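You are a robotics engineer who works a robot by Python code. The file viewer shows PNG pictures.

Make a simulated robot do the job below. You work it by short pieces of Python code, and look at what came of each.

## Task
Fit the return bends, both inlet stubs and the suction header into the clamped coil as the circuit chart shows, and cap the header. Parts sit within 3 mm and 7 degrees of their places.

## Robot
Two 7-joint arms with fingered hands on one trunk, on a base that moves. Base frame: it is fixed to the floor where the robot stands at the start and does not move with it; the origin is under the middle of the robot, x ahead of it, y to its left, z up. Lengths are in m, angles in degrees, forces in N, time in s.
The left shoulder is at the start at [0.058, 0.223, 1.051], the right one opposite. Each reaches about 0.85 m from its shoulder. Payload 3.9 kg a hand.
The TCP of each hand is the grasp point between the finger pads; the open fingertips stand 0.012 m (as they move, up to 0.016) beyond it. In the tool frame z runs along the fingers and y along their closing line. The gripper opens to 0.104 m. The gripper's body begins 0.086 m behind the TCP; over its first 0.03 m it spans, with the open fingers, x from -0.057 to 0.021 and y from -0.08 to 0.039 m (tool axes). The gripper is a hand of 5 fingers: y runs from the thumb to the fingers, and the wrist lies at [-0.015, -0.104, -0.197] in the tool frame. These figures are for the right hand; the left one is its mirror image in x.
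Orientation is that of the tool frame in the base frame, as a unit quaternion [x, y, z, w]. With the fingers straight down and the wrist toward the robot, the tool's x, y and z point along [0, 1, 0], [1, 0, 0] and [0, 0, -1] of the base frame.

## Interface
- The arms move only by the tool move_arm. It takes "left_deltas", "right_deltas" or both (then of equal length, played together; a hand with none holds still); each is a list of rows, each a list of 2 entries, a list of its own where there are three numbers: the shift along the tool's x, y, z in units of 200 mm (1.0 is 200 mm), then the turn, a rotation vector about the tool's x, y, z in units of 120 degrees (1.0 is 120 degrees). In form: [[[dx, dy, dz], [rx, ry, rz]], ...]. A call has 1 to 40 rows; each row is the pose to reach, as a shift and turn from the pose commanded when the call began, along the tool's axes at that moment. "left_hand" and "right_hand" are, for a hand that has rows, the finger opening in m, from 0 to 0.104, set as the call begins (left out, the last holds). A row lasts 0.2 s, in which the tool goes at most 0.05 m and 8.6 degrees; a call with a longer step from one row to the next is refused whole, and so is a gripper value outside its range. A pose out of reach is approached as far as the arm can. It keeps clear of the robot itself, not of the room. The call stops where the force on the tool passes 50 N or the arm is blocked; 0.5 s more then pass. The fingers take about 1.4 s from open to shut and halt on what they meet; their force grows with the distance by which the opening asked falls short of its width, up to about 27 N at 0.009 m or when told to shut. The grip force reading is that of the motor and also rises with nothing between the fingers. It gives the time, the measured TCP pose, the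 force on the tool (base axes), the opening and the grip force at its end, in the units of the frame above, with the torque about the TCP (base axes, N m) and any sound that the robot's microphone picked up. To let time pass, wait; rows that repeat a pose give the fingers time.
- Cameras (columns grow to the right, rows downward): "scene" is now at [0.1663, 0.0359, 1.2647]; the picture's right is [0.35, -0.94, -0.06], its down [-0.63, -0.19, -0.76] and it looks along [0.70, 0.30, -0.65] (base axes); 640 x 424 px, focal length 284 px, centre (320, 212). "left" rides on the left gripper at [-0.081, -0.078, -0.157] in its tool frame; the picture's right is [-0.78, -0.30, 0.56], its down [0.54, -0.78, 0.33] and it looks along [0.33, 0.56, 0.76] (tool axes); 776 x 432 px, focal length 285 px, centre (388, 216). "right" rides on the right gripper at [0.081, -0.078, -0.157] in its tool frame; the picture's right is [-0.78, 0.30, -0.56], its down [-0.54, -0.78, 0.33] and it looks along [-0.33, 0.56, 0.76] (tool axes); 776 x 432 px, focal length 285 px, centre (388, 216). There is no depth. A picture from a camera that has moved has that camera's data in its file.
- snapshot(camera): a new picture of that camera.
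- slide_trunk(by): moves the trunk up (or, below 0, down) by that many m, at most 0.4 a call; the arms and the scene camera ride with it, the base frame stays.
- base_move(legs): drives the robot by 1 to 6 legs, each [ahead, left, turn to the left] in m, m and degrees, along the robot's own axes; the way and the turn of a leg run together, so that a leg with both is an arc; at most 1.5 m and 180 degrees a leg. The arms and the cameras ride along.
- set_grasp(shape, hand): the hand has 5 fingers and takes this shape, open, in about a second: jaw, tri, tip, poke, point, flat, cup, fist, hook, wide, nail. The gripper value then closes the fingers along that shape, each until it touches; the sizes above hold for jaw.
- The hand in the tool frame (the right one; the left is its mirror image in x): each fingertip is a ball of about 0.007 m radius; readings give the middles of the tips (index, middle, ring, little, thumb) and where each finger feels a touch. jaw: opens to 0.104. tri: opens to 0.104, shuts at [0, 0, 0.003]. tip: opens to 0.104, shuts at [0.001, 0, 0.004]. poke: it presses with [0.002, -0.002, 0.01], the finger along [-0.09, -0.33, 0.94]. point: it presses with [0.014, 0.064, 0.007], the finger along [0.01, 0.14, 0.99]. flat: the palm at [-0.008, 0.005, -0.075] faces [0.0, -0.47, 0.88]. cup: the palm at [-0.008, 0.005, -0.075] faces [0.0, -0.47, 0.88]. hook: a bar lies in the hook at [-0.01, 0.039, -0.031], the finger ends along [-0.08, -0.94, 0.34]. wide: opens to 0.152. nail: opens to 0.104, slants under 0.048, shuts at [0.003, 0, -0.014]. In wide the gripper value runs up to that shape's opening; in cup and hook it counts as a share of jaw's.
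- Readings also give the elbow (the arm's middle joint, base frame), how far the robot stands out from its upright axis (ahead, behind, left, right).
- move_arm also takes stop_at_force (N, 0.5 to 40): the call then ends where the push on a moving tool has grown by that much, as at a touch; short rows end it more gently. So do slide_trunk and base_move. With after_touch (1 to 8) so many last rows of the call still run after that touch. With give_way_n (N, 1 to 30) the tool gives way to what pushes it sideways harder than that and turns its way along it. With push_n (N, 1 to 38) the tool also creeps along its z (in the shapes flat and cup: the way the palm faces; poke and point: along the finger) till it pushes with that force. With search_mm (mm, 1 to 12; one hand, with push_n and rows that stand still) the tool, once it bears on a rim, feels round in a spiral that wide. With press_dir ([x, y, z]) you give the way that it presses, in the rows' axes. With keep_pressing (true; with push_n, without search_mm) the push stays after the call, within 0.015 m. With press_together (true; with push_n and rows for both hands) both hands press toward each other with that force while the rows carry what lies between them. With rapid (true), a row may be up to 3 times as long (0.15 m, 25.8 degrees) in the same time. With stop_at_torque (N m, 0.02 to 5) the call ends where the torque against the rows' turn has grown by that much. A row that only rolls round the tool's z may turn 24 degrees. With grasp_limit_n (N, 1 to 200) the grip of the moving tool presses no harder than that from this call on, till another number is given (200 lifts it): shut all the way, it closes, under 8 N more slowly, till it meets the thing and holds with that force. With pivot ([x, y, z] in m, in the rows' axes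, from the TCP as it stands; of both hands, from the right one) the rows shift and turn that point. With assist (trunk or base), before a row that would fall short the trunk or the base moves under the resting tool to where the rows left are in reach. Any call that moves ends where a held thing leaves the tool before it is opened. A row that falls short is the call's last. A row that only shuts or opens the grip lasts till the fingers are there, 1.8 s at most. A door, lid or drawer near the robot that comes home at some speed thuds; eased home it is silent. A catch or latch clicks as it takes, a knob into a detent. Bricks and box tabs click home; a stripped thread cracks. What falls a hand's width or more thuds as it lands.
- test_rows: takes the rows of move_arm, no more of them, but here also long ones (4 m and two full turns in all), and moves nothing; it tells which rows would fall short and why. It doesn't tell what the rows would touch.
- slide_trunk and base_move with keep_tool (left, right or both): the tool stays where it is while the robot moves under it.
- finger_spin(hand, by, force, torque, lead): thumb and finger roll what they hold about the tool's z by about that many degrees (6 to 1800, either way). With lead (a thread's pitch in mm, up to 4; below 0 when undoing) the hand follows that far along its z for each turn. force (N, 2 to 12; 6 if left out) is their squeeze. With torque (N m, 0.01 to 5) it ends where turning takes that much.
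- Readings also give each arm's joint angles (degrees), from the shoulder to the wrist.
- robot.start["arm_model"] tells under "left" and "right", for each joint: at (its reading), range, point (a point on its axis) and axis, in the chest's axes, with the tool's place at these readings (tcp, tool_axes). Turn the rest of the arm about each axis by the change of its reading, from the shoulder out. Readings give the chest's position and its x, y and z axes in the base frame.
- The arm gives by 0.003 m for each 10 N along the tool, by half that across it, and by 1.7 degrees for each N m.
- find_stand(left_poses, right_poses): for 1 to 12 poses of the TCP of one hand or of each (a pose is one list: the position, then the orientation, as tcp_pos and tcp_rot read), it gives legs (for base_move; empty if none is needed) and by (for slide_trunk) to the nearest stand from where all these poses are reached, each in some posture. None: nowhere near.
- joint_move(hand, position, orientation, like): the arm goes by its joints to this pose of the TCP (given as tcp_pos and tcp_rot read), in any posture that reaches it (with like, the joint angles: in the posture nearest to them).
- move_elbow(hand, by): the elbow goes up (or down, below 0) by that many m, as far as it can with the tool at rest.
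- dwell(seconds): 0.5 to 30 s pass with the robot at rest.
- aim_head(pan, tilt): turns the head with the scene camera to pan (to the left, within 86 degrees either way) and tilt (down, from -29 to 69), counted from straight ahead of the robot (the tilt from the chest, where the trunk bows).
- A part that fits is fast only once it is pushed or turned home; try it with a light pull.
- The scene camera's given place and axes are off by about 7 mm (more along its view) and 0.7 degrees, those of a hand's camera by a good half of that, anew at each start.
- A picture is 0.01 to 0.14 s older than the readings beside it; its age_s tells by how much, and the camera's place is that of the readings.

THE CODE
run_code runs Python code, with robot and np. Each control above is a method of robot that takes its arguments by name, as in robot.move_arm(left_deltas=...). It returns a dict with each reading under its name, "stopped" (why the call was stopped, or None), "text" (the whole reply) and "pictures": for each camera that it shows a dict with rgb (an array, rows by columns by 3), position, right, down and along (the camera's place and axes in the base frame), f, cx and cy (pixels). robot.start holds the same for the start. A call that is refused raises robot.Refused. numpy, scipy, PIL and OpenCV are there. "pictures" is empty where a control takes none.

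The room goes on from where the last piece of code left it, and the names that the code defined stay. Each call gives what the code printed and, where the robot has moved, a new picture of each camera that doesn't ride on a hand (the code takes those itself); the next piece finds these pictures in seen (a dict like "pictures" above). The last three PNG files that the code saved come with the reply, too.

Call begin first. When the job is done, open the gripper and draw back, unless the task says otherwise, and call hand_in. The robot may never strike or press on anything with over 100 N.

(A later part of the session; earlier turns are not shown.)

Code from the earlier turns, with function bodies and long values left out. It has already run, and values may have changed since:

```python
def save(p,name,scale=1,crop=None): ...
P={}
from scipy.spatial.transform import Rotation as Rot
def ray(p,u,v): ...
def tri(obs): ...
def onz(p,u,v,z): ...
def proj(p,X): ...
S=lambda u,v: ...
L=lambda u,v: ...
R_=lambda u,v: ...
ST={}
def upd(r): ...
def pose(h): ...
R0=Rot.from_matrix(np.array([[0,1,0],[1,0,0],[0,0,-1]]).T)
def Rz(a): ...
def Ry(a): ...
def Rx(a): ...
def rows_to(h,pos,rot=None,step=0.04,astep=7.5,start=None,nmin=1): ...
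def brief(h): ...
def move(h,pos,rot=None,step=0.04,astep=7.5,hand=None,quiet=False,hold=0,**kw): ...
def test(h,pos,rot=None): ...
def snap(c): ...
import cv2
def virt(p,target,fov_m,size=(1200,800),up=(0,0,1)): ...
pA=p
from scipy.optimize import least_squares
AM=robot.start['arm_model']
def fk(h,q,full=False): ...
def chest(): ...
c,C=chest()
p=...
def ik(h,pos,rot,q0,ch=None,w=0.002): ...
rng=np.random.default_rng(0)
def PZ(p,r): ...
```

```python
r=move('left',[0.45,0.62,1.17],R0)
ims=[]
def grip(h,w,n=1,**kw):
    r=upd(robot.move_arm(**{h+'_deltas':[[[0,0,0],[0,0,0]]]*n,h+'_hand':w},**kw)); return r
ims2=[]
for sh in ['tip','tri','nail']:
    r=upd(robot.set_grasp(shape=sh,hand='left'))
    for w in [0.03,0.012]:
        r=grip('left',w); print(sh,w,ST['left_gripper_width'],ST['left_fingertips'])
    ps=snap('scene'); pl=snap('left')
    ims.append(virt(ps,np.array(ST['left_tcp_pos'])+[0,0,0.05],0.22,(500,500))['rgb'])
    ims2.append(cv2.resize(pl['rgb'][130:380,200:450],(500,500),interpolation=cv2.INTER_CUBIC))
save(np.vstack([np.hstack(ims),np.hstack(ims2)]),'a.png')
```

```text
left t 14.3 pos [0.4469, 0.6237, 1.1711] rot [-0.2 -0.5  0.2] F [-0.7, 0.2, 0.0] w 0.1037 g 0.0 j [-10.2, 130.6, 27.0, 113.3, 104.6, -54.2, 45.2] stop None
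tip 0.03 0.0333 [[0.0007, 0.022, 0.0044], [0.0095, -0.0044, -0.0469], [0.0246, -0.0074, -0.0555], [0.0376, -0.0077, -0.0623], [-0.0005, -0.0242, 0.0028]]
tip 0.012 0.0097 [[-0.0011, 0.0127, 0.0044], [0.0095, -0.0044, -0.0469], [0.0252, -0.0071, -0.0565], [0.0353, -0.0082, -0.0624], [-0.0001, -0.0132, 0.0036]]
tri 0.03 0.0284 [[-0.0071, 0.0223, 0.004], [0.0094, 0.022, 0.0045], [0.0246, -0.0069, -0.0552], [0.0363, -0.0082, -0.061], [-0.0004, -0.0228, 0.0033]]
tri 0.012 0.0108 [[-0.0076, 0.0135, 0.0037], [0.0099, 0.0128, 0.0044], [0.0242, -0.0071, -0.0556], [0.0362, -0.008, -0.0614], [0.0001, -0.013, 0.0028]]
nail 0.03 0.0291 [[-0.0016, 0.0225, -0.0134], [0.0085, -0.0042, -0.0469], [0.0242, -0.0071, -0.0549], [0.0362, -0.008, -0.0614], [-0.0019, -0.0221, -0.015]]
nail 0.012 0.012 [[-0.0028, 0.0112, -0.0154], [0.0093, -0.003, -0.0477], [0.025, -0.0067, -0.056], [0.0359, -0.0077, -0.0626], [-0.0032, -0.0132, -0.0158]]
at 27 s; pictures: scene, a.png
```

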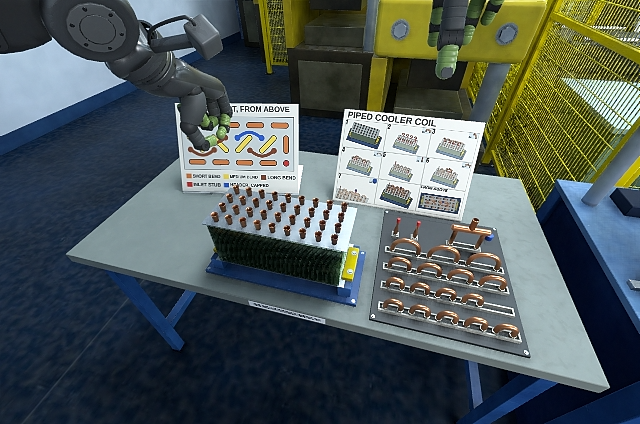

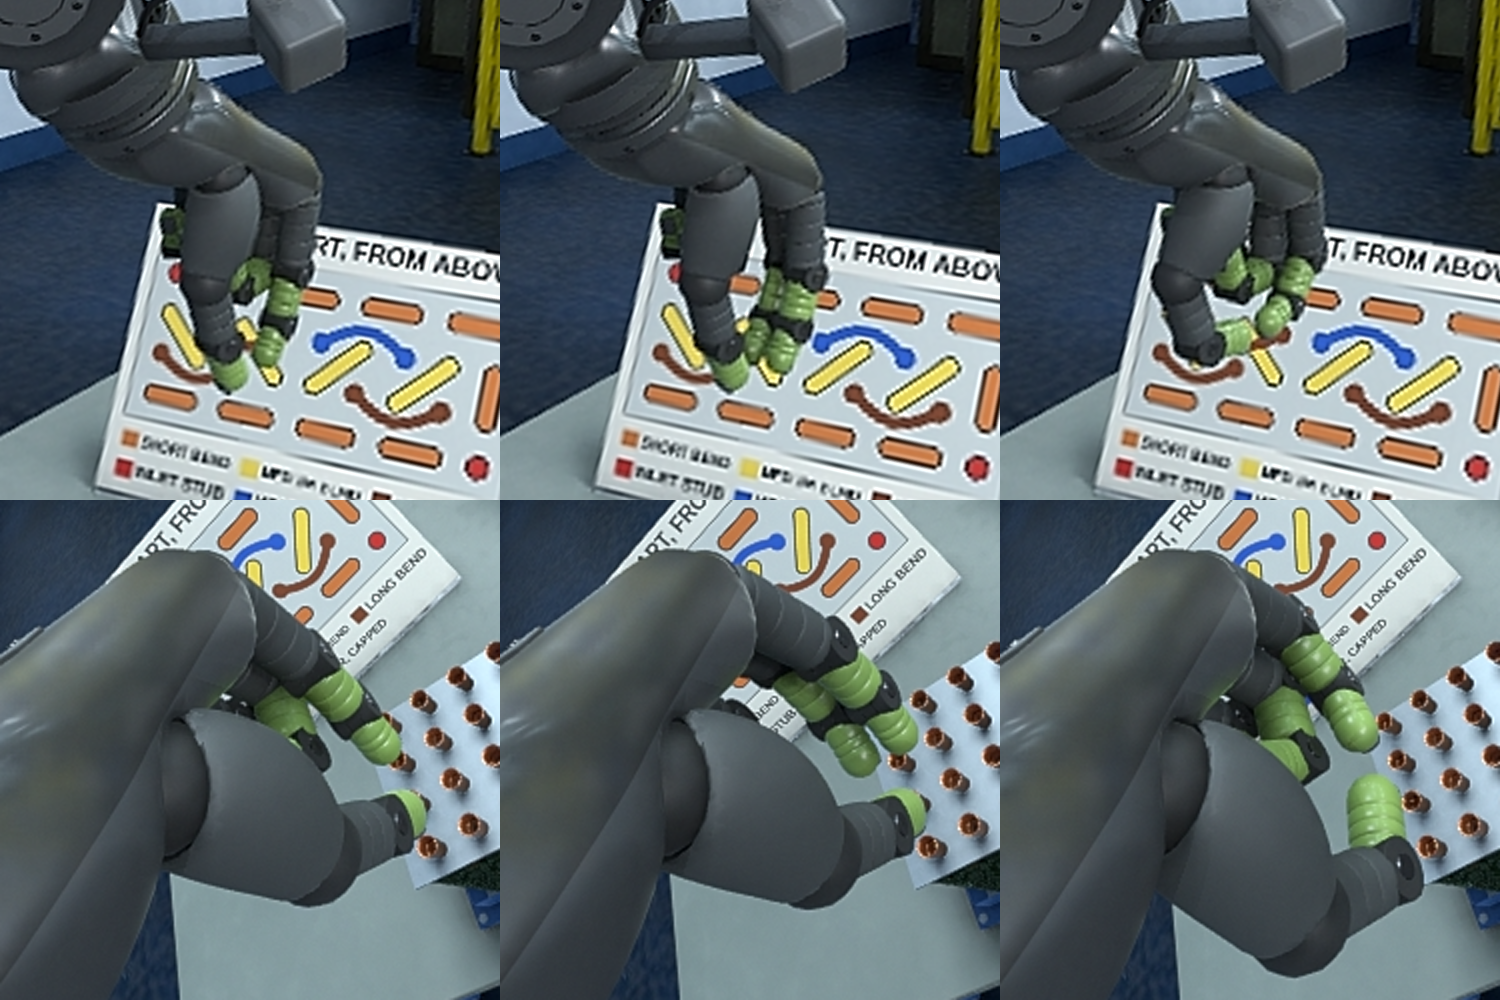

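```python
r=upd(robot.set_grasp(shape='tip',hand='left')); grip('left',0.02)
CT={'left':np.array([-0.0815,-0.0775,-0.1565]),'right':np.array([0.0815,-0.0775,-0.1565])}
CR={}
for h in ['left','right']:
    r0=Rot.from_quat(robot.start[h+'_tcp_rot']); CR[h]=Rot.from_matrix(r0.inv().apply([P[h]['right'],P[h]['down'],P[h]['along']]).T)
def lookpose(h,target,rot,dist,uv=(540,216)):
    d=np.array([(uv[0]-388)/285.2,(uv[1]-216)/285.2,1]);d/=np.linalg.norm(d)
    cam=np.array(target)-dist*(rot*CR[h]).apply(d)
    return cam-rot.apply(CT[h])
V=[]
cc=[0.545,0.57,0.965]
views=[(R0,0.30),(Rz(-35)*R0,0.30),(Rz(30)*R0,0.30),(Rz(0)*Ry(18)*R0,0.30),(Rz(-20)*Ry(-18)*Rx(-10)*R0,0.33)]
for rot,dist in views:
    t=lookpose('left',cc,rot,dist); print(t, test('left',t,rot).split('\n')[0])
```

```text
[0.5171 0.6733 1.0885] every row is in reach
[0.5814 0.6706 1.0885] every row is in reach
[0.4692 0.6455 1.0885] every row is in reach
[0.5566 0.6733 1.0911] every row is in reach
[0.5172 0.7187 1.0776] every row is in reach
at 30 s; pictures: scene
```

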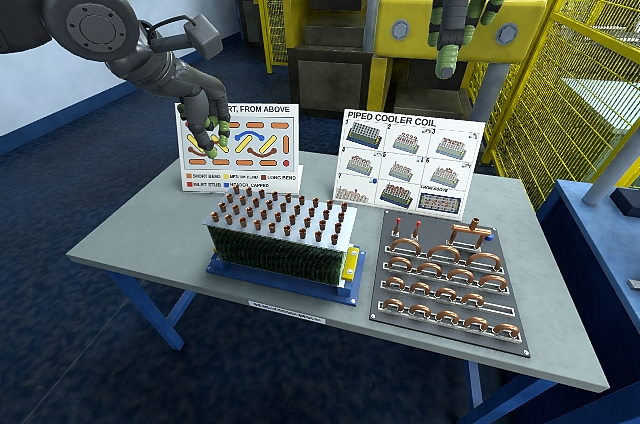

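```python
for rot,dist in views:
    t=lookpose('left',cc,rot,dist); move('left',t,rot); V.append(snap('left'))
save(V[0],'a.png',2); save(V[3],'b.png',2)
save(np.vstack([np.hstack([V[1]['rgb'],V[2]['rgb']]),np.hstack([V[4]['rgb'],V[0]['rgb']])]),'c.png')
```

```text
left t 30.8 pos [0.5198, 0.6738, 1.0904] rot [ 0.1  0.1 -0.5] F [1.1, 0.2, -0.9] w 0.0168 g 0.1 j [-27.2, 129.9, 25.3, 102.0, 99.3, -42.7, 38.5] stop None
left t 32.4 pos [0.5785, 0.6679, 1.088] rot [  0.2   0.  -35. ] F [0.1, 0.6, -0.5] w 0.0168 g 0.1 j [-51.3, 128.8, 49.7, 75.3, 128.5, -51.7, -25.1] stop None
left t 34.7 pos [0.4692, 0.6456, 1.0875] rot [-0.2 -0.2 30.2] F [0.3, 0.2, 0.1] w 0.0172 g 0.0 j [-24.9, 134.5, 29.0, 116.0, 83.7, -62.5, 88.7] stop None
left t 36.2 pos [0.5571, 0.6719, 1.0908] rot [ 0.1 18.3 -0.2] F [-0.2, 1.0, -0.8] w 0.0172 g 0.0 j [-47.7, 138.6, 43.9, 72.7, 116.6, -66.5, 19.1] stop None
left t 38.0 pos [0.5184, 0.7193, 1.0772] rot [-12.9 -16.1 -21. ] F [-0.2, -0.7, 1.3] w 0.0172 g 0.0 j [-45.0, 101.0, 49.3, 96.4, 117.4, -37.7, -12.8] stop None
at 38 s; pictures: scene, a.png, b.png, c.png
```

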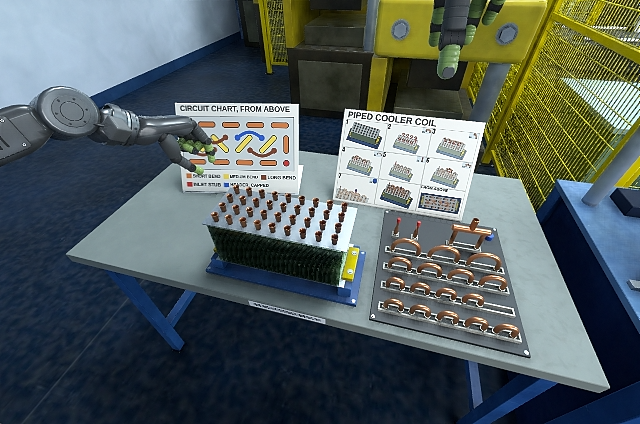

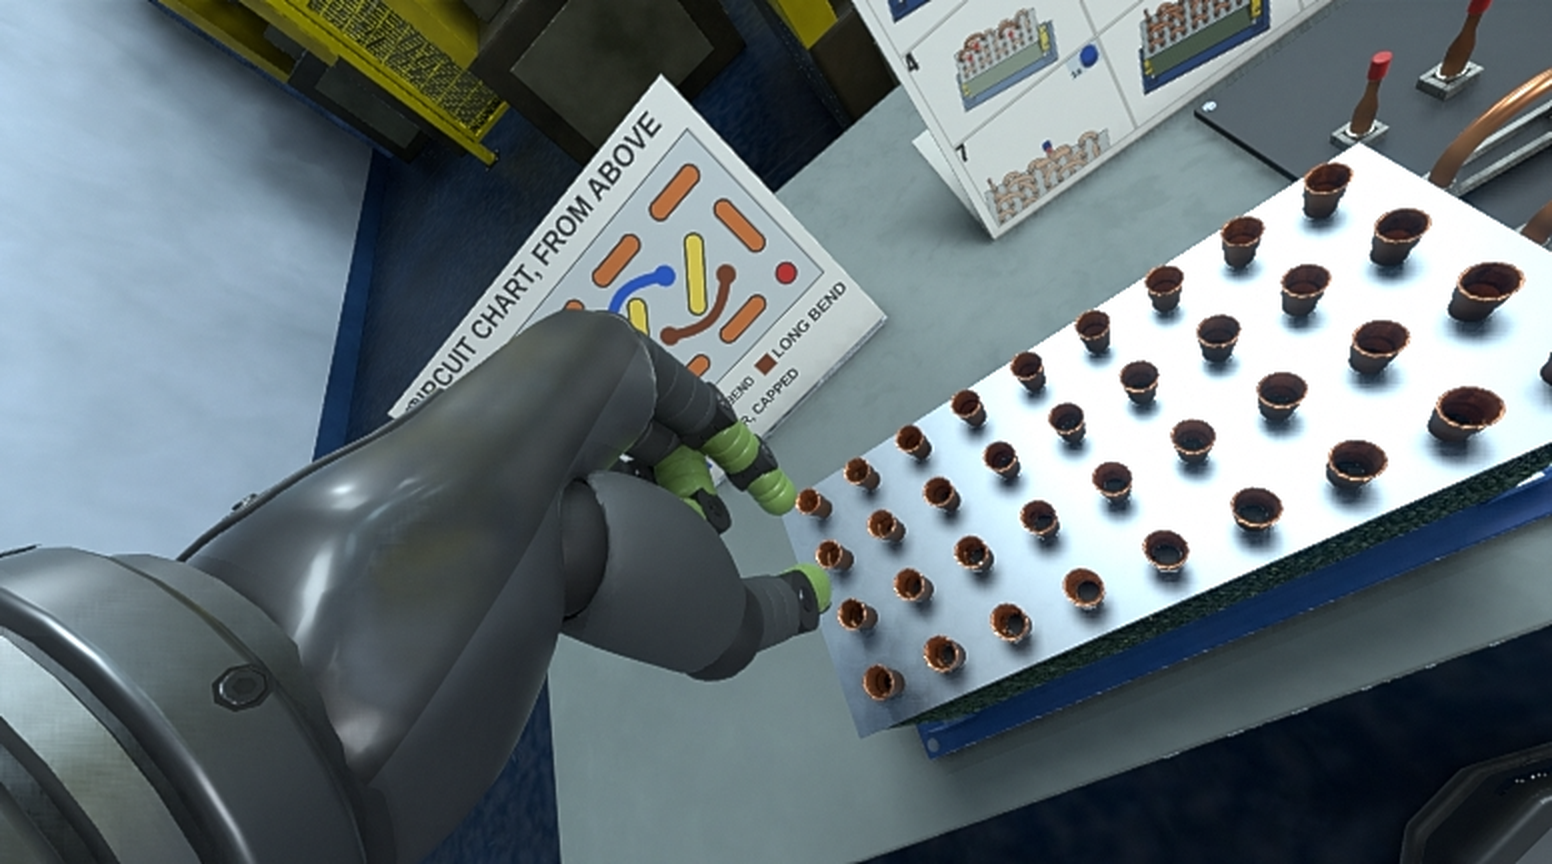

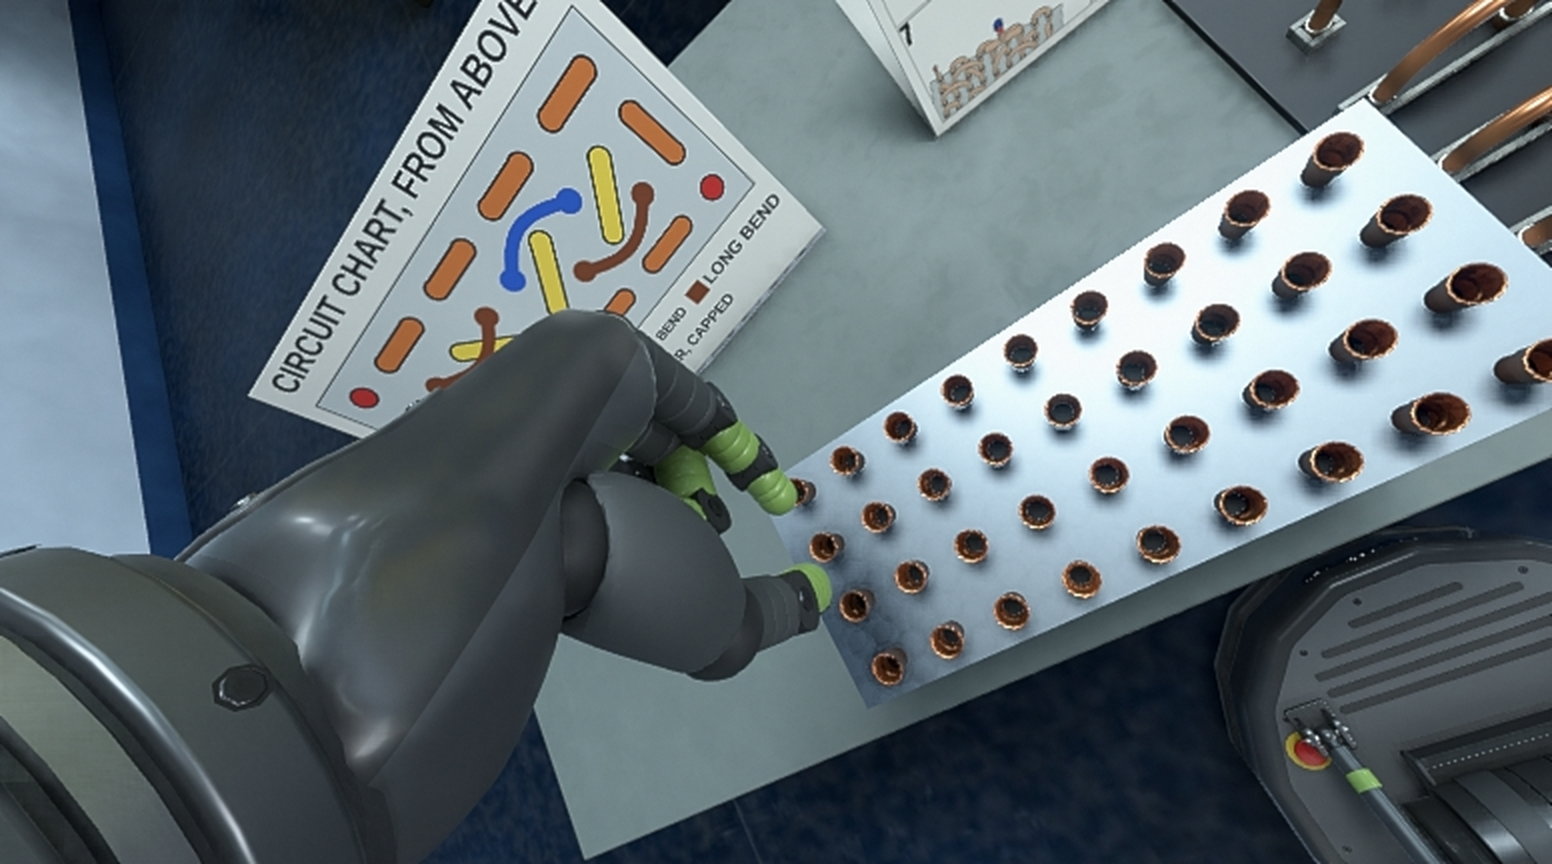

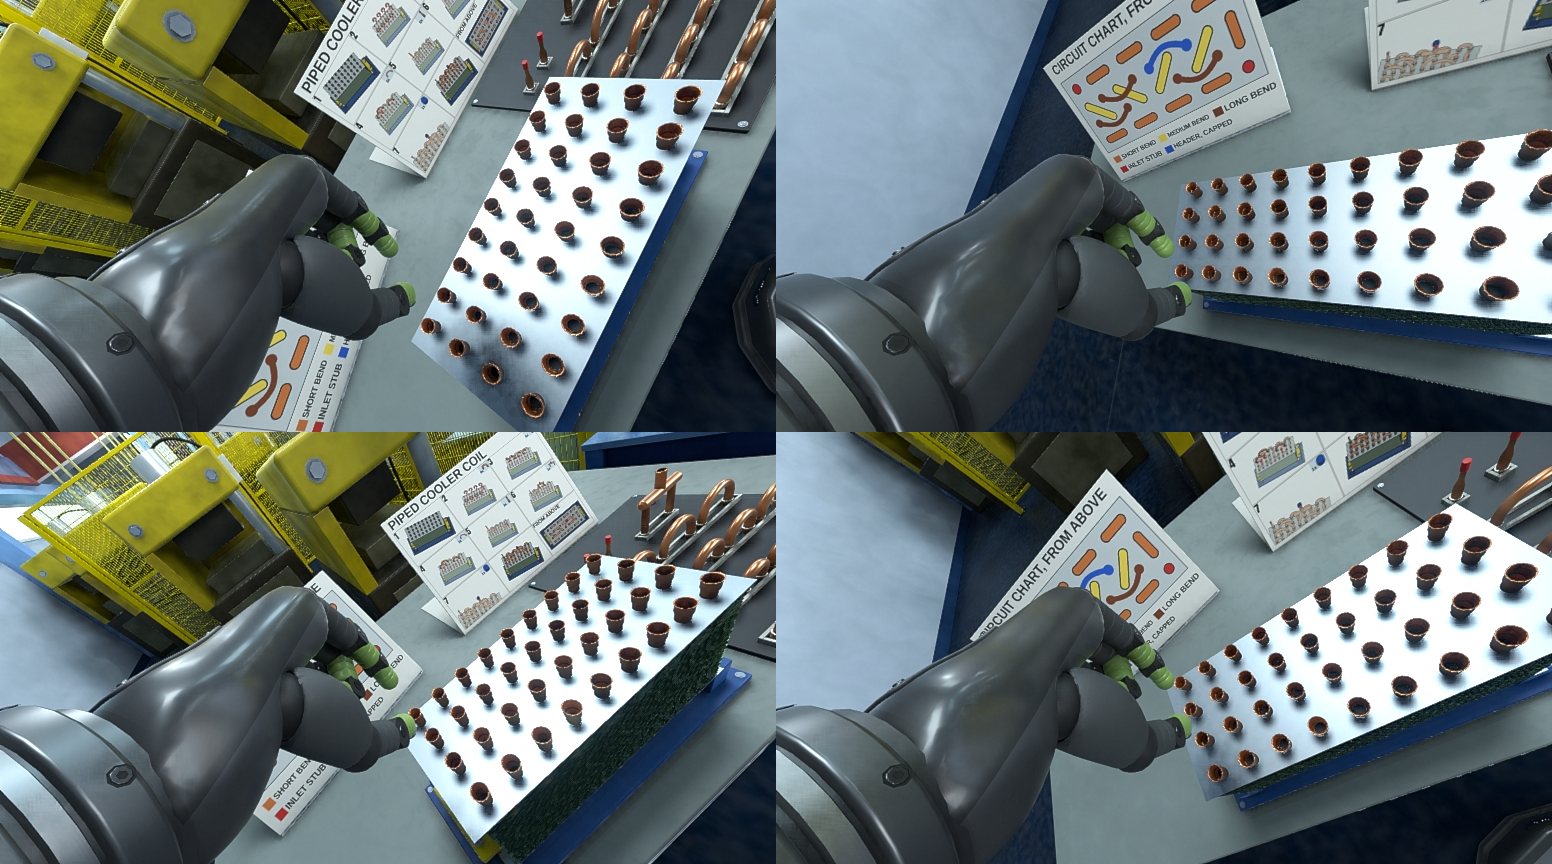

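```python
def ortho(p,z,xr,yr,res=0.00025):
    xs=np.arange(xr[1],xr[0],-res); ys=np.arange(yr[1],yr[0],-res)
    Y,X=np.meshgrid(ys,xs)
    uv=proj(p,np.stack([X,Y,np.full_like(X,z)],-1)).astype(np.float32)-0.5
    return cv2.remap(p['rgb'],uv[...,0],uv[...,1],cv2.INTER_CUBIC)
print(tri([(V[0],1327/2,180/2),(V[3],1339/2,150/2),(V[1],552,89),(V[4],572,578-432)]))
print(tri([(V[0],880/2,682/2),(V[3],887/2,667/2),(V[1],533,406),(V[4],479,790-432),(V[2],1183-776,271)]))
ims=[ortho(V[i],0.955,(0.44,0.64),(0.38,0.76),0.0005) for i in range(4)]
save(np.vstack([np.hstack(ims[:2]),np.hstack(ims[2:])]),'a.png')
```

```text
(array([0.6031, 0.4234, 0.9407]), array([0.0056, 0.0085, 0.0084, 0.0216]))
(array([0.4895, 0.7129, 0.9597]), array([0.0003, 0.0004, 0.0024, 0.0007, 0.002 ]))
at 38 s; pictures: a.png
```

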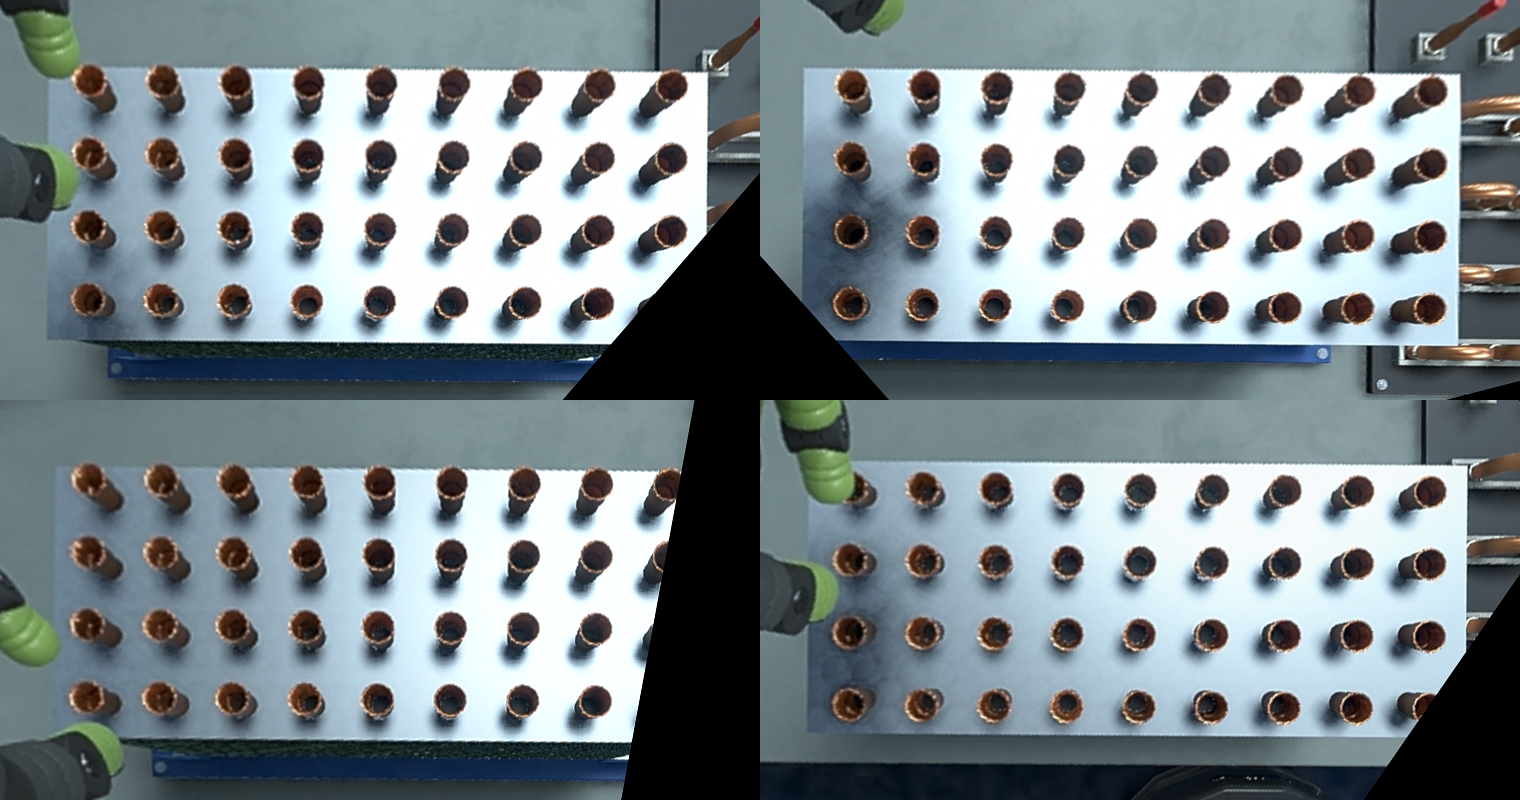

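```python
from scipy import ndimage as ndi
G=np.array([0.544,0.570,0.956,-0.4,0.036])  # centre x,y,z, yaw deg, pitch
def sock(r,c,G_=None):
    g=G if G_ is None else G_
    return g[:3]+Rz(g[3]).apply([(1.5-r)*g[4],(4-c)*g[4],0])
def samp(img,uv):
    return ndi.map_coordinates(img,[uv[...,1]-0.5,uv[...,0]-0.5],order=1,mode='nearest')
def copper(p):
    a=p['rgb'].astype(float); return a[...,0]-a[...,2]
def handmask(h):
    m=np.zeros((432,776),np.uint8)
    poly=np.array([[0,265],[90,265],[280,148],[325,150],[375,195],[408,245],[425,285],[420,315],[365,348],[280,330],[215,432],[0,432]])
    if h=='right': poly[:,0]=776-poly[:,0]
    cv2.fillPoly(m,[poly.astype(np.int32)],1); return m
HM={h:handmask(h) for h in ['left','right']}
th=np.linspace(0,2*np.pi,48,endpoint=False); circ=np.stack([np.cos(th),np.sin(th),0*th],-1)
def find_rim(p,X,rad=0.0084,win=0.004,h='left'):
    uv=proj(p,X+circ*0.012)
    if uv.min()<2 or uv[:,0].max()>p['rgb'].shape[1]-2 or uv[:,1].max()>p['rgb'].shape[0]-2: return None
    if h in HM and samp(HM[h].astype(float),uv).max()>0: return None
    if 'cu' not in p: p['cu']=copper(p); p['red']=p['rgb'][...,0].astype(float)
    best=np.zeros(3)
    for w,s in [(win,0.0004),(0.0005,0.0001)]:
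        g=np.arange(-w,w+1e-9,s); D=np.stack(list(np.meshgrid(g,g))+[np.zeros((len(g),len(g)))],-1).reshape(-1,3)+best
        f=lambda im,r: samp(im,proj(p,X+D[:,None]+circ*r))
        sc=(np.clip(f(p['cu'],rad),-20,50)-0.7*np.clip(f(p['cu'],rad+0.0016),-20,50)).mean(1)+0.35*np.clip(f(p['red'],rad)-f(p['red'],rad-0.0016),-40,60).mean(1)
        best=D[sc.argmax()]
    return proj(p,X+best),sc.max(),best
OBS=[]
for i,p in enumerate(V):
    ds=[]
    for r in range(4):
        for c in range(9):
            o=find_rim(p,sock(r,c))
            if o: OBS.append((i,r,c,o[0])); ds.append(np.r_[o[2]*1000,o[1]])
    ds=np.array(ds); print(i,len(ds),ds.mean(0),ds.std(0))
def camfix(p,he):
    Rc=np.array([p['right'],p['down'],p['along']]).T
    u,s,vt=np.linalg.svd(Rc);Rc=u@vt
    q=dict(p); q['position']=p['position']+Rc@he[:3]; R2=Rc@Rot.from_rotvec(he[3:6]).as_matrix()
    q['right'],q['down'],q['along']=R2.T; return q
def BA(V,OBS,G0):
    def f(x):
        g=x[:5];he=x[5:11];res=[]
        cams=[camfix(camfix(p,he),x[11+6*i:17+6*i]) for i,p in enumerate(V)]
        for i,r,c,uv in OBS: res+=list((proj(cams[i],sock(r,c,g))-uv)/0.5)
        res+=list(he[:3]/0.003)+list(he[3:]/0.006)
        e=x[11:].reshape(-1,6); res+=list((e[:,:3]/0.0004).ravel())+list((e[:,3:]/0.001).ravel())
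        return np.array(res)
    s=least_squares(f,np.r_[G0,np.zeros(6+6*len(V))],loss='soft_l1',x_scale='jac')
    sd=np.sqrt(np.diag(np.linalg.inv(s.jac.T@s.jac)))
    print('G',s.x[:5],sd[:5]*1000);print('he',s.x[5:8]*1000,np.degrees(s.x[8:11]),sd[5:8]*1000,np.degrees(sd[8:11])); e=s.x[11:].reshape(-1,6); print(np.c_[e[:,:3]*1000,np.degrees(e[:,3:])]); print('rms px',0.5*np.sqrt(np.mean(s.fun[:2*len(OBS)]**2)))
    return s.x
x=BA(V,OBS,G); print(x[4])
```

```text
0 32 [-0.0656 -0.6125  0.     36.8147] [0.4082 0.747  0.     2.8139]
1 35 [-2.44   -0.7314  0.     36.2962] [0.3643 0.4713 0.     4.6723]
2 30 [ 0.7467  0.4     0.     36.9487] [0.2486 0.6208 0.     3.475 ]
3 32 [-2.5938 -0.2344  0.     38.2059] [0.2703 0.3593 0.     2.8158]
4 34 [-0.5706 -1.9     0.     32.9972] [0.4926 0.5876 0.     3.2976]
G [ 0.5427  0.5717  0.9625 -0.1185  0.0348] [  0.6504   0.6856   1.4709 315.5182   0.5768]
he [-0.1649  1.0143  5.9207] [ 0.0307  0.113  -0.4173] [2.3871 0.9235 4.4683] [0.1849 0.1417 0.2525]
[[ 0.3414  0.4071  0.4323 -0.0301  0.0172  0.0096]
 [-0.164  -0.0072  0.1036 -0.0382 -0.0513 -0.0249]
 [ 0.1592  0.1127  0.1497 -0.0186  0.0082 -0.0168]
 [ 0.0687 -0.0607 -0.2153  0.0414  0.0219  0.0446]
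 [-0.5662 -0.4887 -0.4432  0.0663 -0.0039 -0.0134]]
rms px 0.373650168830104
0.034796274169302165
at 38 s; pictures: none, as the robot has not moved
```

```python
views2=[(R0,0.50,cc,(540,216)),(Rz(-30)*R0,0.45,cc,(400,90)),(Rz(-60)*R0,0.30,cc,(560,250)),(Rz(-10)*R0,0.22,[0.545,0.62,0.96],(520,230)),(Rz(0)*R0,0.23,[0.545,0.47,0.96],(480,260)),(Rz(35)*Rx(12)*R0,0.36,cc,(560,300))]
for rot,dist,tg,uv in views2:
    t=lookpose('left',tg,rot,dist,uv); s=test('left',t,rot).split('\n')[0]; print(t,s)
    if 'every' in s and t[2]>1.015:
        move('left',t,rot); V.append(snap('left'))
save(np.vstack([np.hstack([V[-1]['rgb'],V[-2]['rgb']]),np.hstack([V[-3]['rgb'],V[-4]['rgb']])]),'c.png')
```

```text
[0.4469 0.6879 1.2752] every row is in reach
left t 40.5 pos [0.4465, 0.6924, 1.2769] rot [-0.2  0.1 -0.2] F [-0.1, -0.5, -0.3] w 0.0172 g 0.1 j [-19.7, 120.5, 54.5, 93.4, 105.1, -81.4, 27.9] stop None
[0.3242 0.7621 1.0708] every row is in reach
left t 43.2 pos [0.3248, 0.7607, 1.0717] rot [  0.2   0.  -30.1] F [0.5, 0.5, -0.6] w 0.0172 g 0.0 j [-19.8, 72.1, 55.2, 118.3, 97.4, -89.6, -11.1] stop None
[0.6341 0.616  1.0989] every row is in reach
left t 45.7 pos [0.6315, 0.6192, 1.0965] rot [  0.   -0.3 -60. ] F [-0.8, -0.9, -0.6] w 0.0172 g 0.2 j [-64.9, 146.9, 57.7, 42.6, 148.4, -71.1, -60.4] stop None
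[0.5607 0.7003 1.01  ] every row is in reach
[0.5486 0.5161 1.0184] every row is in reach
left t 47.9 pos [0.5514, 0.5138, 1.0188] rot [ 0.1  0.2 -0.2] F [-0.1, -0.5, 0.0] w 0.0172 g 0.0 j [-49.4, 147.0, 43.0, 102.0, 79.8, -44.9, 72.4] stop None
[0.5538 0.6151 1.177 ] every row is in reach
left t 50.0 pos [0.5503, 0.6147, 1.1773] rot [11.6  3.7 35.1] F [0.4, 0.8, 0.3] w 0.0172 g 0.1 j [-47.8, 146.7, 62.9, 82.5, 83.8, -93.2, 71.1] stop None
at 50 s; pictures: scene, c.png
```

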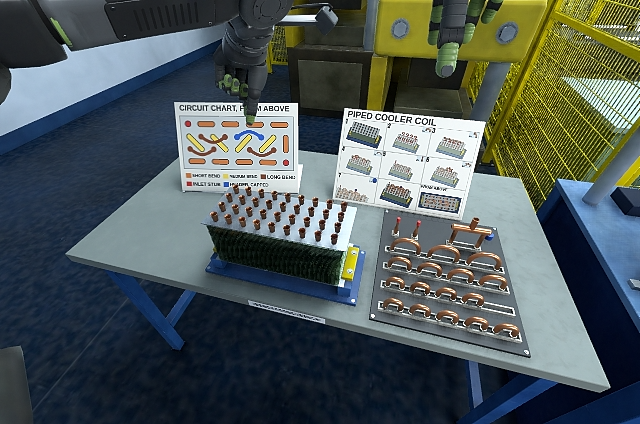

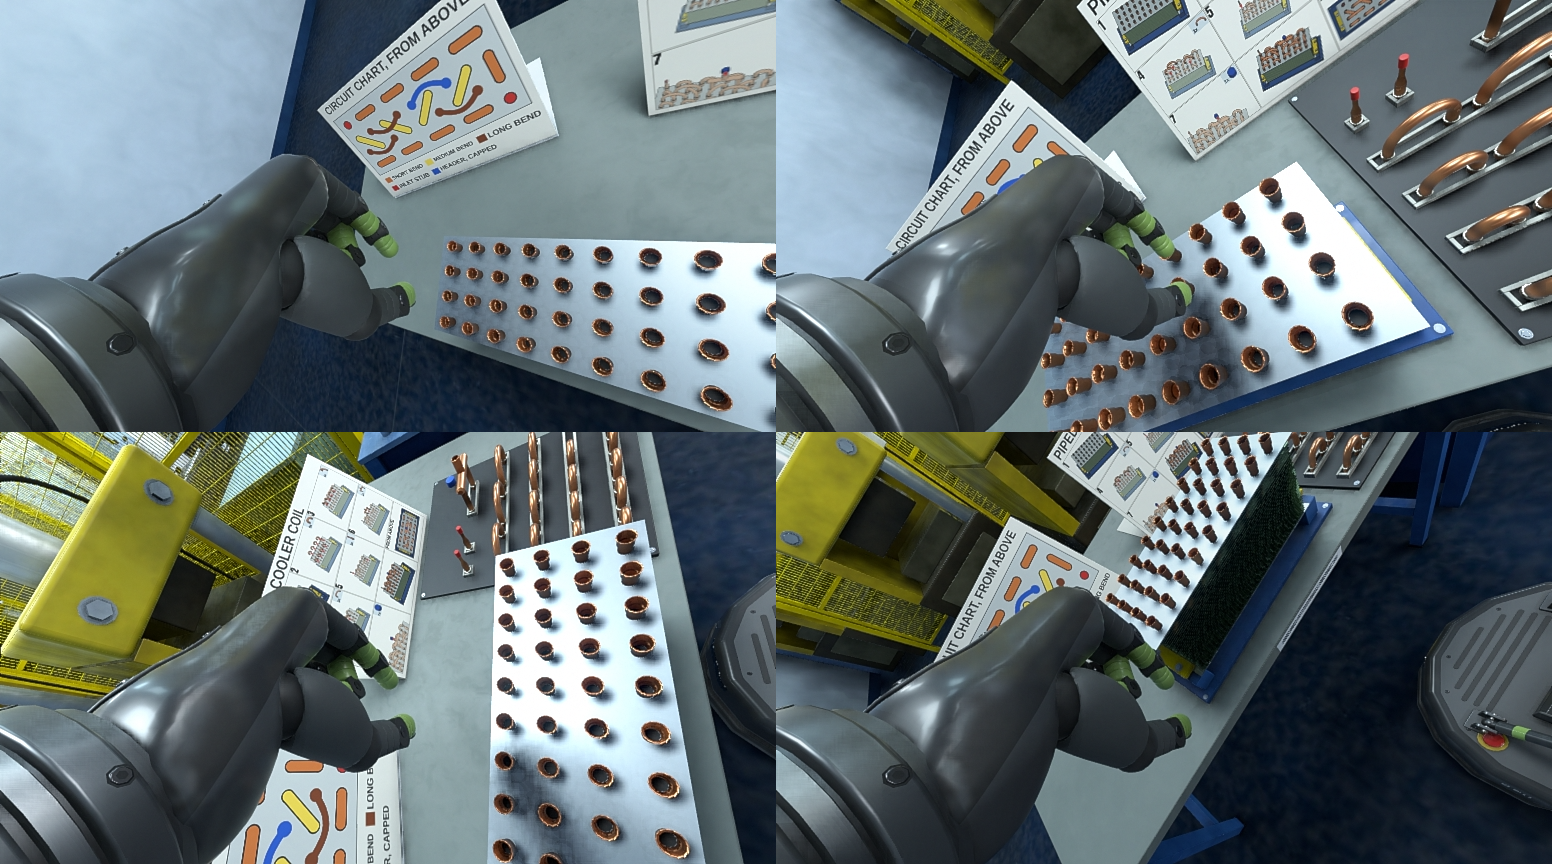

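```python
def getobs(V,he,G_,h='left',win=0.005):
    O=[]
    for i,p in enumerate(V):
        q=camfix(p,he); ds=[];oo=[]
        for r in range(4):
            for c in range(9):
                o=find_rim(q,sock(r,c,G_),rad=0.0084*G_[4]/0.036,win=win,h=h)
                if o: oo.append((i,r,c,o[0])); ds.append(np.r_[o[2]*1000,o[1]])
        ds=np.array(ds)
        if len(ds)<4: continue
        med=np.median(ds,0); O+=[o for o,d in zip(oo,ds) if np.linalg.norm(d[:2]-med[:2])<2.2]
        print(i,len(ds),med,ds.std(0))
    return O
OBS=getobs(V,np.zeros(6),G)
x=BA(V,OBS,G); print(x[4])
for p in V:
    t,r=p['tcp']; print(r.inv().apply(p['position']-t)*1000, (CR['left'].inv()*r.inv()*Rot.from_matrix(np.array([p['right'],p['down'],p['along']]).T)).as_rotvec(degrees=True))
```

```text
0 32 [ 0.     -0.85    0.     37.0914] [0.4037 0.7253 0.     2.8155]
1 35 [-2.4    -0.7     0.     35.4415] [0.3548 0.455  0.     4.6692]
2 30 [ 0.8     0.25    0.     36.9661] [0.2553 0.615  0.     3.4765]
3 32 [-2.6    -0.4     0.     38.3078] [0.274  0.3664 0.     2.8163]
4 34 [-0.4    -2.      0.     32.4809] [0.4926 0.5876 0.     3.2962]
5 36 [-1.5     0.8     0.     26.3451] [0.5413 0.781  0.     2.5888]
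6 31 [ 2.     -3.8     0.     24.5546] [0.653  0.8123 0.     2.2969]
7 33 [-4.5    4.     0.    40.645] [0.3658 0.4352 0.     4.6073]
8 19 [-0.1     5.5     0.     43.7491] [ 1.4072  0.5272  0.     12.7635]
9 32 [-2.      1.25    0.     34.7213] [0.3056 0.5973 0.     5.8879]
G [0.5434 0.5732 0.9628 0.1285 0.035 ] [  0.5423   0.5125   1.2042 140.1402   0.071 ]
he [-1.7855  0.933   3.9711] [-0.0209 -0.0858 -0.578 ] [0.9989 0.7619 1.087 ] [0.0976 0.08   0.1144]
[[ 0.2952  0.6698  0.4619 -0.0505  0.0217  0.0085]
 [-0.1402  0.5502 -0.0668 -0.1578 -0.0219 -0.0092]
 [ 0.385  -0.1294  0.5591 -0.0105  0.0152 -0.0717]
 [-0.0107  0.1757 -0.2534  0.0016  0.026   0.0148]
 [-0.6483 -0.0655 -0.7226  0.0203  0.002   0.0039]
 [ 0.4836 -0.0999  0.1158 -0.0012  0.0307 -0.0419]
 [-0.7954  0.0154 -0.4502  0.0483 -0.0441 -0.0001]
 [ 0.1154 -0.7159  1.4302  0.0805  0.0033  0.0142]
 [ 0.0128 -0.2989 -0.0182  0.0249 -0.0013  0.0693]
 [-0.1416  0.046  -0.1427 -0.0273 -0.0478 -0.0051]]
rms px 0.34844950331704244
0.035041966058434314
[ -83.0298  -76.6197 -157.3084] [-0.1019 -0.1544 -0.0572]
[ -80.5739  -76.4953 -157.253 ] [ 0.0468 -0.1106 -0.1334]
[ -81.5628  -76.8209 -157.9718] [-0.1127 -0.1578 -0.054 ]
[ -80.2056  -76.6777 -157.985 ] [-0.1266 -0.0839 -0.1094]
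[ -81.2999  -77.0548 -157.9187] [-0.1137  0.0229 -0.0093]
[ -80.891   -77.9959 -157.7483] [-0.0502 -0.2029 -0.0118]
[ -82.4358  -77.2634 -155.5691] [-0.0368 -0.1614 -0.0495]
[ -81.643   -77.0299 -157.9107] [-0.2696 -0.2413 -0.0034]
[ -81.8944  -77.037  -157.4899] [-0.1933 -0.1354 -0.0155]
[ -82.6091  -75.9766 -157.5355] [-0.004  -0.1123  0.0303]
at 50 s; pictures: none, as the robot has not moved
```

```python
G=x[:5].copy(); HE={'left':x[5:11].copy()}
OBS=getobs(V,HE['left'],G,win=0.003)
x=BA(V,OBS,G); G=x[:5].copy(); HE={'left':x[5:11].copy()}
for i,p in enumerate(V):
    q=camfix(p,HE['left']); oo=[o for o in OBS if o[0]==i]
    def f(e):
        qq=dict(q); qq['position']=q['position']+e[:3]; 
        Rm=Rot.from_rotvec(e[3:6]).as_matrix() if len(e)>3 else np.eye(3)
        for k in ['right','down','along']: qq[k]=Rm@q[k]
        return np.concatenate([proj(qq,sock(r,c))-uv for _,r,c,uv in oo])
    s=least_squares(f,np.zeros(6),x_scale=0.001); s3=least_squares(f,np.zeros(3),x_scale=0.001)
    t,r=p['tcp']; dt=(t+r.apply([-0.0816,-0.0769,-0.1575])-p['position'])*1000
    print(i,s.x[:3]*1000,np.degrees(s.x[3:]),round(np.sqrt(np.mean(s.fun**2)),2),'| t only',s3.x*1000,round(np.sqrt(np.mean(s3.fun**2)),2),'| tcp-cam',dt)
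```

```text
0 32 [ 0.9    -0.55    0.     37.1813] [0.352  0.5193 0.     2.7523]
1 35 [ 0.4    -1.4     0.     35.8931] [0.3229 0.3317 0.     4.5085]
2 30 [-0.3     0.15    0.     37.0853] [0.233  0.3646 0.     3.4258]
3 32 [ 0.3     0.1     0.     37.6324] [0.2249 0.2331 0.     2.6666]
4 34 [-0.3    -0.15    0.     33.0874] [0.4816 0.5063 0.     3.1286]
5 36 [ 0.15    0.7     0.     27.2603] [0.294  0.3149 0.     2.6895]
6 29 [-1.8     0.3     0.     24.7866] [0.5413 0.6557 0.     2.3279]
7 32 [-0.6     1.2     0.     40.0657] [0.2952 0.341  0.     4.3798]
8 19 [-0.2    0.3    0.    42.405] [0.3365 0.2456 0.     7.6509]
9 32 [ 0.2    -0.3     0.     36.5516] [0.215  0.365  0.     5.8736]
G [0.5434 0.5731 0.9627 0.1459 0.035 ] [  0.5431   0.5194   1.2    136.5616   0.0704]
he [-1.6066  1.2234  4.144 ] [-0.0002 -0.0945 -0.6236] [0.9888 0.7557 1.0673] [0.0969 0.0748 0.1103]
[[ 0.2823  0.5966  0.5018 -0.0655  0.0144 -0.0022]
 [-0.2263  0.4902 -0.229  -0.1621 -0.0211 -0.0065]
 [ 0.3557 -0.1555  0.5868 -0.0037  0.0203 -0.0622]
 [-0.0281  0.1426 -0.3017  0.0061  0.0237  0.0219]
 [-0.6489 -0.084  -0.7058  0.0154  0.0024  0.0104]
 [ 0.4887 -0.0713  0.163  -0.0067  0.03   -0.0402]
 [-0.6883 -0.0151 -0.4817  0.053  -0.0388  0.0154]
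 [ 0.0776 -0.7486  1.3358  0.09    0.0019  0.0197]
 [ 0.1353 -0.1815  0.0887  0.0296 -0.0036  0.0155]
 [-0.1309  0.0751 -0.132  -0.0307 -0.0401 -0.0039]]
rms px 0.3396316777957058
0 [ 1.0133  0.8881 -0.4811] [-0.1222  0.3178  0.0345] 0.53 | t only [-0.5299  0.3087 -0.9479] 0.54 | tcp-cam [-0.2679  1.4318  0.194 ]
1 [-0.0376 -0.0403  0.5868] [0.2282 0.1036 0.1412] 0.34 | t only [-0.3071  1.2931 -0.129 ] 0.39 | tcp-cam [-0.92   -0.6095  0.2446]
2 [-0.2648  0.9927 -0.8639] [-0.2314 -0.1675  0.0457] 0.27 | t only [ 0.5618 -0.1134 -0.6857] 0.3 | tcp-cam [-0.0481 -0.0728 -0.4719]
3 [-0.6493  0.6754  0.2066] [-0.1323 -0.0711 -0.0366] 0.24 | t only [-0.2979 -0.062   0.4204] 0.25 | tcp-cam [-0.3677 -1.393  -0.3919]
4 [-0.2633 -0.0706  2.0383] [0.1492 0.0974 0.051 ] 0.43 | t only [-0.4034  0.616   1.1232] 0.44 | tcp-cam [ 0.1203 -0.4335 -0.2949]
5 [-1.0789 -2.0315 -1.369 ] [ 0.1026 -0.1421  0.1232] 0.19 | t only [ 0.2353 -0.7914 -1.1355] 0.2 | tcp-cam [ 1.0935 -0.7132 -0.2469]
6 [0.9789 1.9814 2.8872] [-0.016   0.1849 -0.2228] 0.22 | t only [-0.6383  0.6917  2.0029] 0.25 | tcp-cam [0.7321 0.5356 1.9329]
7 [ 1.5124 -1.8069 -0.6586] [ 0.0615  0.1434 -0.0949] 0.29 | t only [ 0.6602 -1.5371 -0.8506] 0.32 | tcp-cam [ 0.1042 -0.0922 -0.4099]
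8 [-1.8802 -0.7034 -1.2242] [ 0.1753 -0.573  -0.0726] 0.31 | t only [ 0.2877 -0.2061 -0.1301] 0.36 | tcp-cam [0.1379 0.294  0.01  ]
9 [ 1.0076 -2.4928 -0.774 ] [0.4411 0.194  0.0726] 0.23 | t only [-0.2727  0.1876  0.4158] 0.27 | tcp-cam [-1.328   0.2786  0.1756]
at 50 s; pictures: none, as the robot has not moved
```

```python
keys=[([0.47,0.04,0.81],0),([0.75,0.03,0.80],0),([0.70,0.29,0.84],0),([0.47,0.28,0.81],0),([0.595,0.713,1.04],0),([0.49,0.70,1.0],0),([0.49,0.433,1.04],0),
      ([0.543,0.433,1.0],90),([0.543,0.696,1.0],45),([0.543,0.696,1.0],-45),([0.543,0.485,1.0],45),([0.543,0.485,1.0],-45)]
def ikm(h,pos,rot,q0,ch):
    c,C=ch; pt=C.T@(np.array(pos)-c); Rt=C.T@rot.as_matrix(); lo,hi=np.array(AM[h]['range']).T
    def f(q):
        p,R=fk(h,q); m=np.minimum(q-lo,hi-q)
        return np.r_[(p-pt)*1000,Rot.from_matrix(R@Rt.T).as_rotvec(degrees=True)*3,0.02*np.maximum(0,40-m),0.001*(q-q0)]
    s=least_squares(f,np.clip(q0,lo+1,hi-1),bounds=(lo,hi),max_nfev=40); q=s.x
    return q,np.linalg.norm(s.fun[:6]),np.minimum(q-lo,hi-q).min()
for bx,by,hd,cz in [(0.13,0.45,10,1.18),(0.13,0.52,0,1.18),(0.13,0.45,10,1.12)]:
    ch=(np.array([bx,by,cz])+Rz(hd).apply([-0.016,0,0]),Rz(hd).as_matrix()); print(bx,by,hd,cz)
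    for pos,a in keys:
        q,e,m=ikm('right',pos,Rz(a)*R0,np.array([85,42,-80,100,54,-80,60.]),ch)
        print('  ',pos,a,np.round(q),round(e,1),round(m),np.round(ch[0]+ch[1]@fk('right',q,True)[2][3],2))
```

```text
0.13 0.45 10 1.18
   [0.47, 0.04, 0.81] 0 [  56.  107. -104.  126.   12.  -27.   83.] 0.0 18 [ 0.18 -0.09  1.22]
   [0.75, 0.03, 0.8] 0 [ 59.  67. -79.  71.  69. -34.  24.] 0.0 68 [ 0.37 -0.03  1.11]
   [0.7, 0.29, 0.84] 0 [ 67.  52. -85. 101.  38. -64.  72.] 0.0 43 [0.43 0.03 1.1 ]
   [0.47, 0.28, 0.81] 0 [  61.   64. -107.  141.   10.  -82.  103.] 0.0 3 [ 0.38 -0.02  1.1 ]
   [0.595, 0.713, 1.04] 0 [103. -17. -97.  64.  69. -87.  92.] 0.0 6 [0.47 0.4  1.25]
   [0.49, 0.7, 1.0] 0 [ 112.  -19. -105.   85.   79.  -84.  115.] 0.0 4 [0.45 0.4  1.29]
   [0.49, 0.433, 1.04] 0 [ 120.   28. -105.  136.   75.  -88.  117.] 0.0 8 [0.47 0.14 1.32]
   [0.543, 0.433, 1.0] 90 [ 73.  46. -66. 114.  94. -70. -16.] 0.0 30 [0.46 0.05 1.12]
   [0.543, 0.696, 1.0] 45 [ 92.  -0. -90.  90.  61. -70.  60.] 0.0 23 [0.51 0.31 1.19]
   [0.543, 0.696, 1.0] -45 [  93.  -23.  -90.   60.   67. -113.  132.] 17.5 0 [0.46 0.43 1.2 ]
   [0.543, 0.485, 1.0] 45 [ 84.  37. -80. 124.  60. -75.  53.] 0.0 20 [0.49 0.1  1.15]
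   [0.543, 0.485, 1.0] -45 [ 116.    6. -113.  106.   91.  -97.  148.] 0.0 18 [0.49 0.27 1.32]
0.13 0.52 0 1.18
   [0.47, 0.04, 0.81] 0 [  63.   98. -100.  112.   47.  -21.   44.] 0.0 32 [ 0.13 -0.03  1.19]
   [0.75, 0.03, 0.8] 0 [ 62.  49. -71.  46.  83. -39.  -7.] 0.0 44 [0.36 0.06 1.08]
   [0.7, 0.29, 0.84] 0 [ 66.  46. -81.  92.  42. -59.  57.] 0.0 52 [0.37 0.07 1.08]
   [0.47, 0.28, 0.81] 0 [ 55.  69. -94. 136.  15. -67.  86.] 0.0 8 [ 0.26 -0.    1.1 ]
   [0.595, 0.713, 1.04] 0 [ 108.  -15. -100.   74.   74.  -81.   92.] 0.0 8 [0.45 0.4  1.28]
   [0.49, 0.7, 1.0] 0 [ 109.  -15. -100.   95.   72.  -86.  113.] 0.0 8 [0.45 0.4  1.28]
   [0.49, 0.433, 1.04] 0 [  95.   36.  -81.  137.   65. -101.   97.] 0.1 7 [0.43 0.12 1.21]
   [0.543, 0.433, 1.0] 90 [ 77.  44. -70. 107. 102. -71. -30.] 0.0 37 [0.4  0.08 1.13]
   [0.543, 0.696, 1.0] 45 [ 93.   1. -90.  95.  63. -67.  55.] 0.0 24 [0.48 0.31 1.2 ]
   [0.543, 0.696, 1.0] -45 [  93.  -23.  -90.   69.   66. -114.  131.] 9.0 0 [0.45 0.44 1.2 ]
   [0.543, 0.485, 1.0] 45 [ 78.  38. -73. 122.  65. -73.  38.] 0.0 22 [0.42 0.11 1.13]
   [0.543, 0.485, 1.0] -45 [ 115.    8. -111.  110.   85.  -96.  142.] 0.0 19 [0.45 0.27 1.31]
0.13 0.45 10 1.12
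   [0.47, 0.04, 0.81] 0 [ 53. 115. -92. 132.  33. -28.  66.] 0.0 12 [ 0.15 -0.09  1.19]
   [0.75, 0.03, 0.8] 0 [ 66.  71. -80.  77.  71. -41.  24.] 0.0 67 [ 0.36 -0.05  1.07]
   [0.7, 0.29, 0.84] 0 [ 73.  54. -83. 105.  44. -70.  69.] 0.0 39 [0.43 0.02 1.06]
   [0.47, 0.28, 0.81] 0 [ 30.  61. -55. 144.  25. -93.  79.] 19.8 0 [ 0.33 -0.03  0.98]
   [0.595, 0.713, 1.04] 0 [ 114.  -18. -100.   60.   82.  -85.   88.] 0.0 5 [0.45 0.4  1.24]
   [0.49, 0.7, 1.0] 0 [ 120.  -18. -103.   83.   87.  -85.  110.] 0.0 5 [0.43 0.4  1.27]
   [0.49, 0.433, 1.04] 0 [ 131.   30. -103.  132.   87.  -85.  110.] 0.0 12 [0.44 0.13 1.31]
   [0.543, 0.433, 1.0] 90 [ 80.  45. -63. 112. 100. -75. -14.] 0.0 32 [0.47 0.06 1.09]
   [0.543, 0.696, 1.0] 45 [102.  -0. -90.  88.  71. -70.  59.] 0.0 23 [0.5  0.31 1.19]
   [0.543, 0.696, 1.0] -45 [ 103.  -23.  -90.   59.   75. -113.  130.] 18.5 0 [0.45 0.43 1.19]
   [0.543, 0.485, 1.0] 45 [ 95.  37. -81. 122.  72. -75.  53.] 0.0 22 [0.49 0.1  1.15]
   [0.543, 0.485, 1.0] -45 [ 127.    5. -114.  104.  100.  -95.  142.] 0.0 20 [0.46 0.27 1.31]
at 50 s; pictures: none, as the robot has not moved
```

```python
move('left',[0.42,0.75,1.22],R0)
r=upd(robot.base_move(legs=[[0.08,0.21,0]])); print(ST['robot x, y, heading'],ST['stopped'])
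r=upd(robot.set_grasp(shape='tip',hand='right')); grip('right',0.02)
r=upd(robot.joint_move(hand='right',position=[0.52,0.36,1.15],orientation=list(map(float,R0.as_quat())),like=[100,35,-90,115,70,-95,85])); brief('right'); print(ST['right_elbow'])
r=upd(robot.aim_head(pan=-15,tilt=48))
```

```text
left t 52.1 pos [0.4206, 0.7511, 1.2204] rot [ 0.1 -0.1  0. ] F [-0.5, 0.1, 0.3] w 0.0172 g 0.1 j [-29.8, 104.5, 67.8, 100.9, 94.6, -87.4, 24.2] stop None
[0.0813, 0.5419, 0.1] None
right t 63.4 pos [0.5192, 0.3597, 1.1494] rot [0.2 0.  0.2] F [0.6, -0.1, 0.2] w 0.0189 g 0.0 j [109.8, 51.2, -77.3, 118.4, 78.4, -93.3, 65.7] stop None
[0.3086, 0.078, 1.249]
at 65 s; pictures: scene
```

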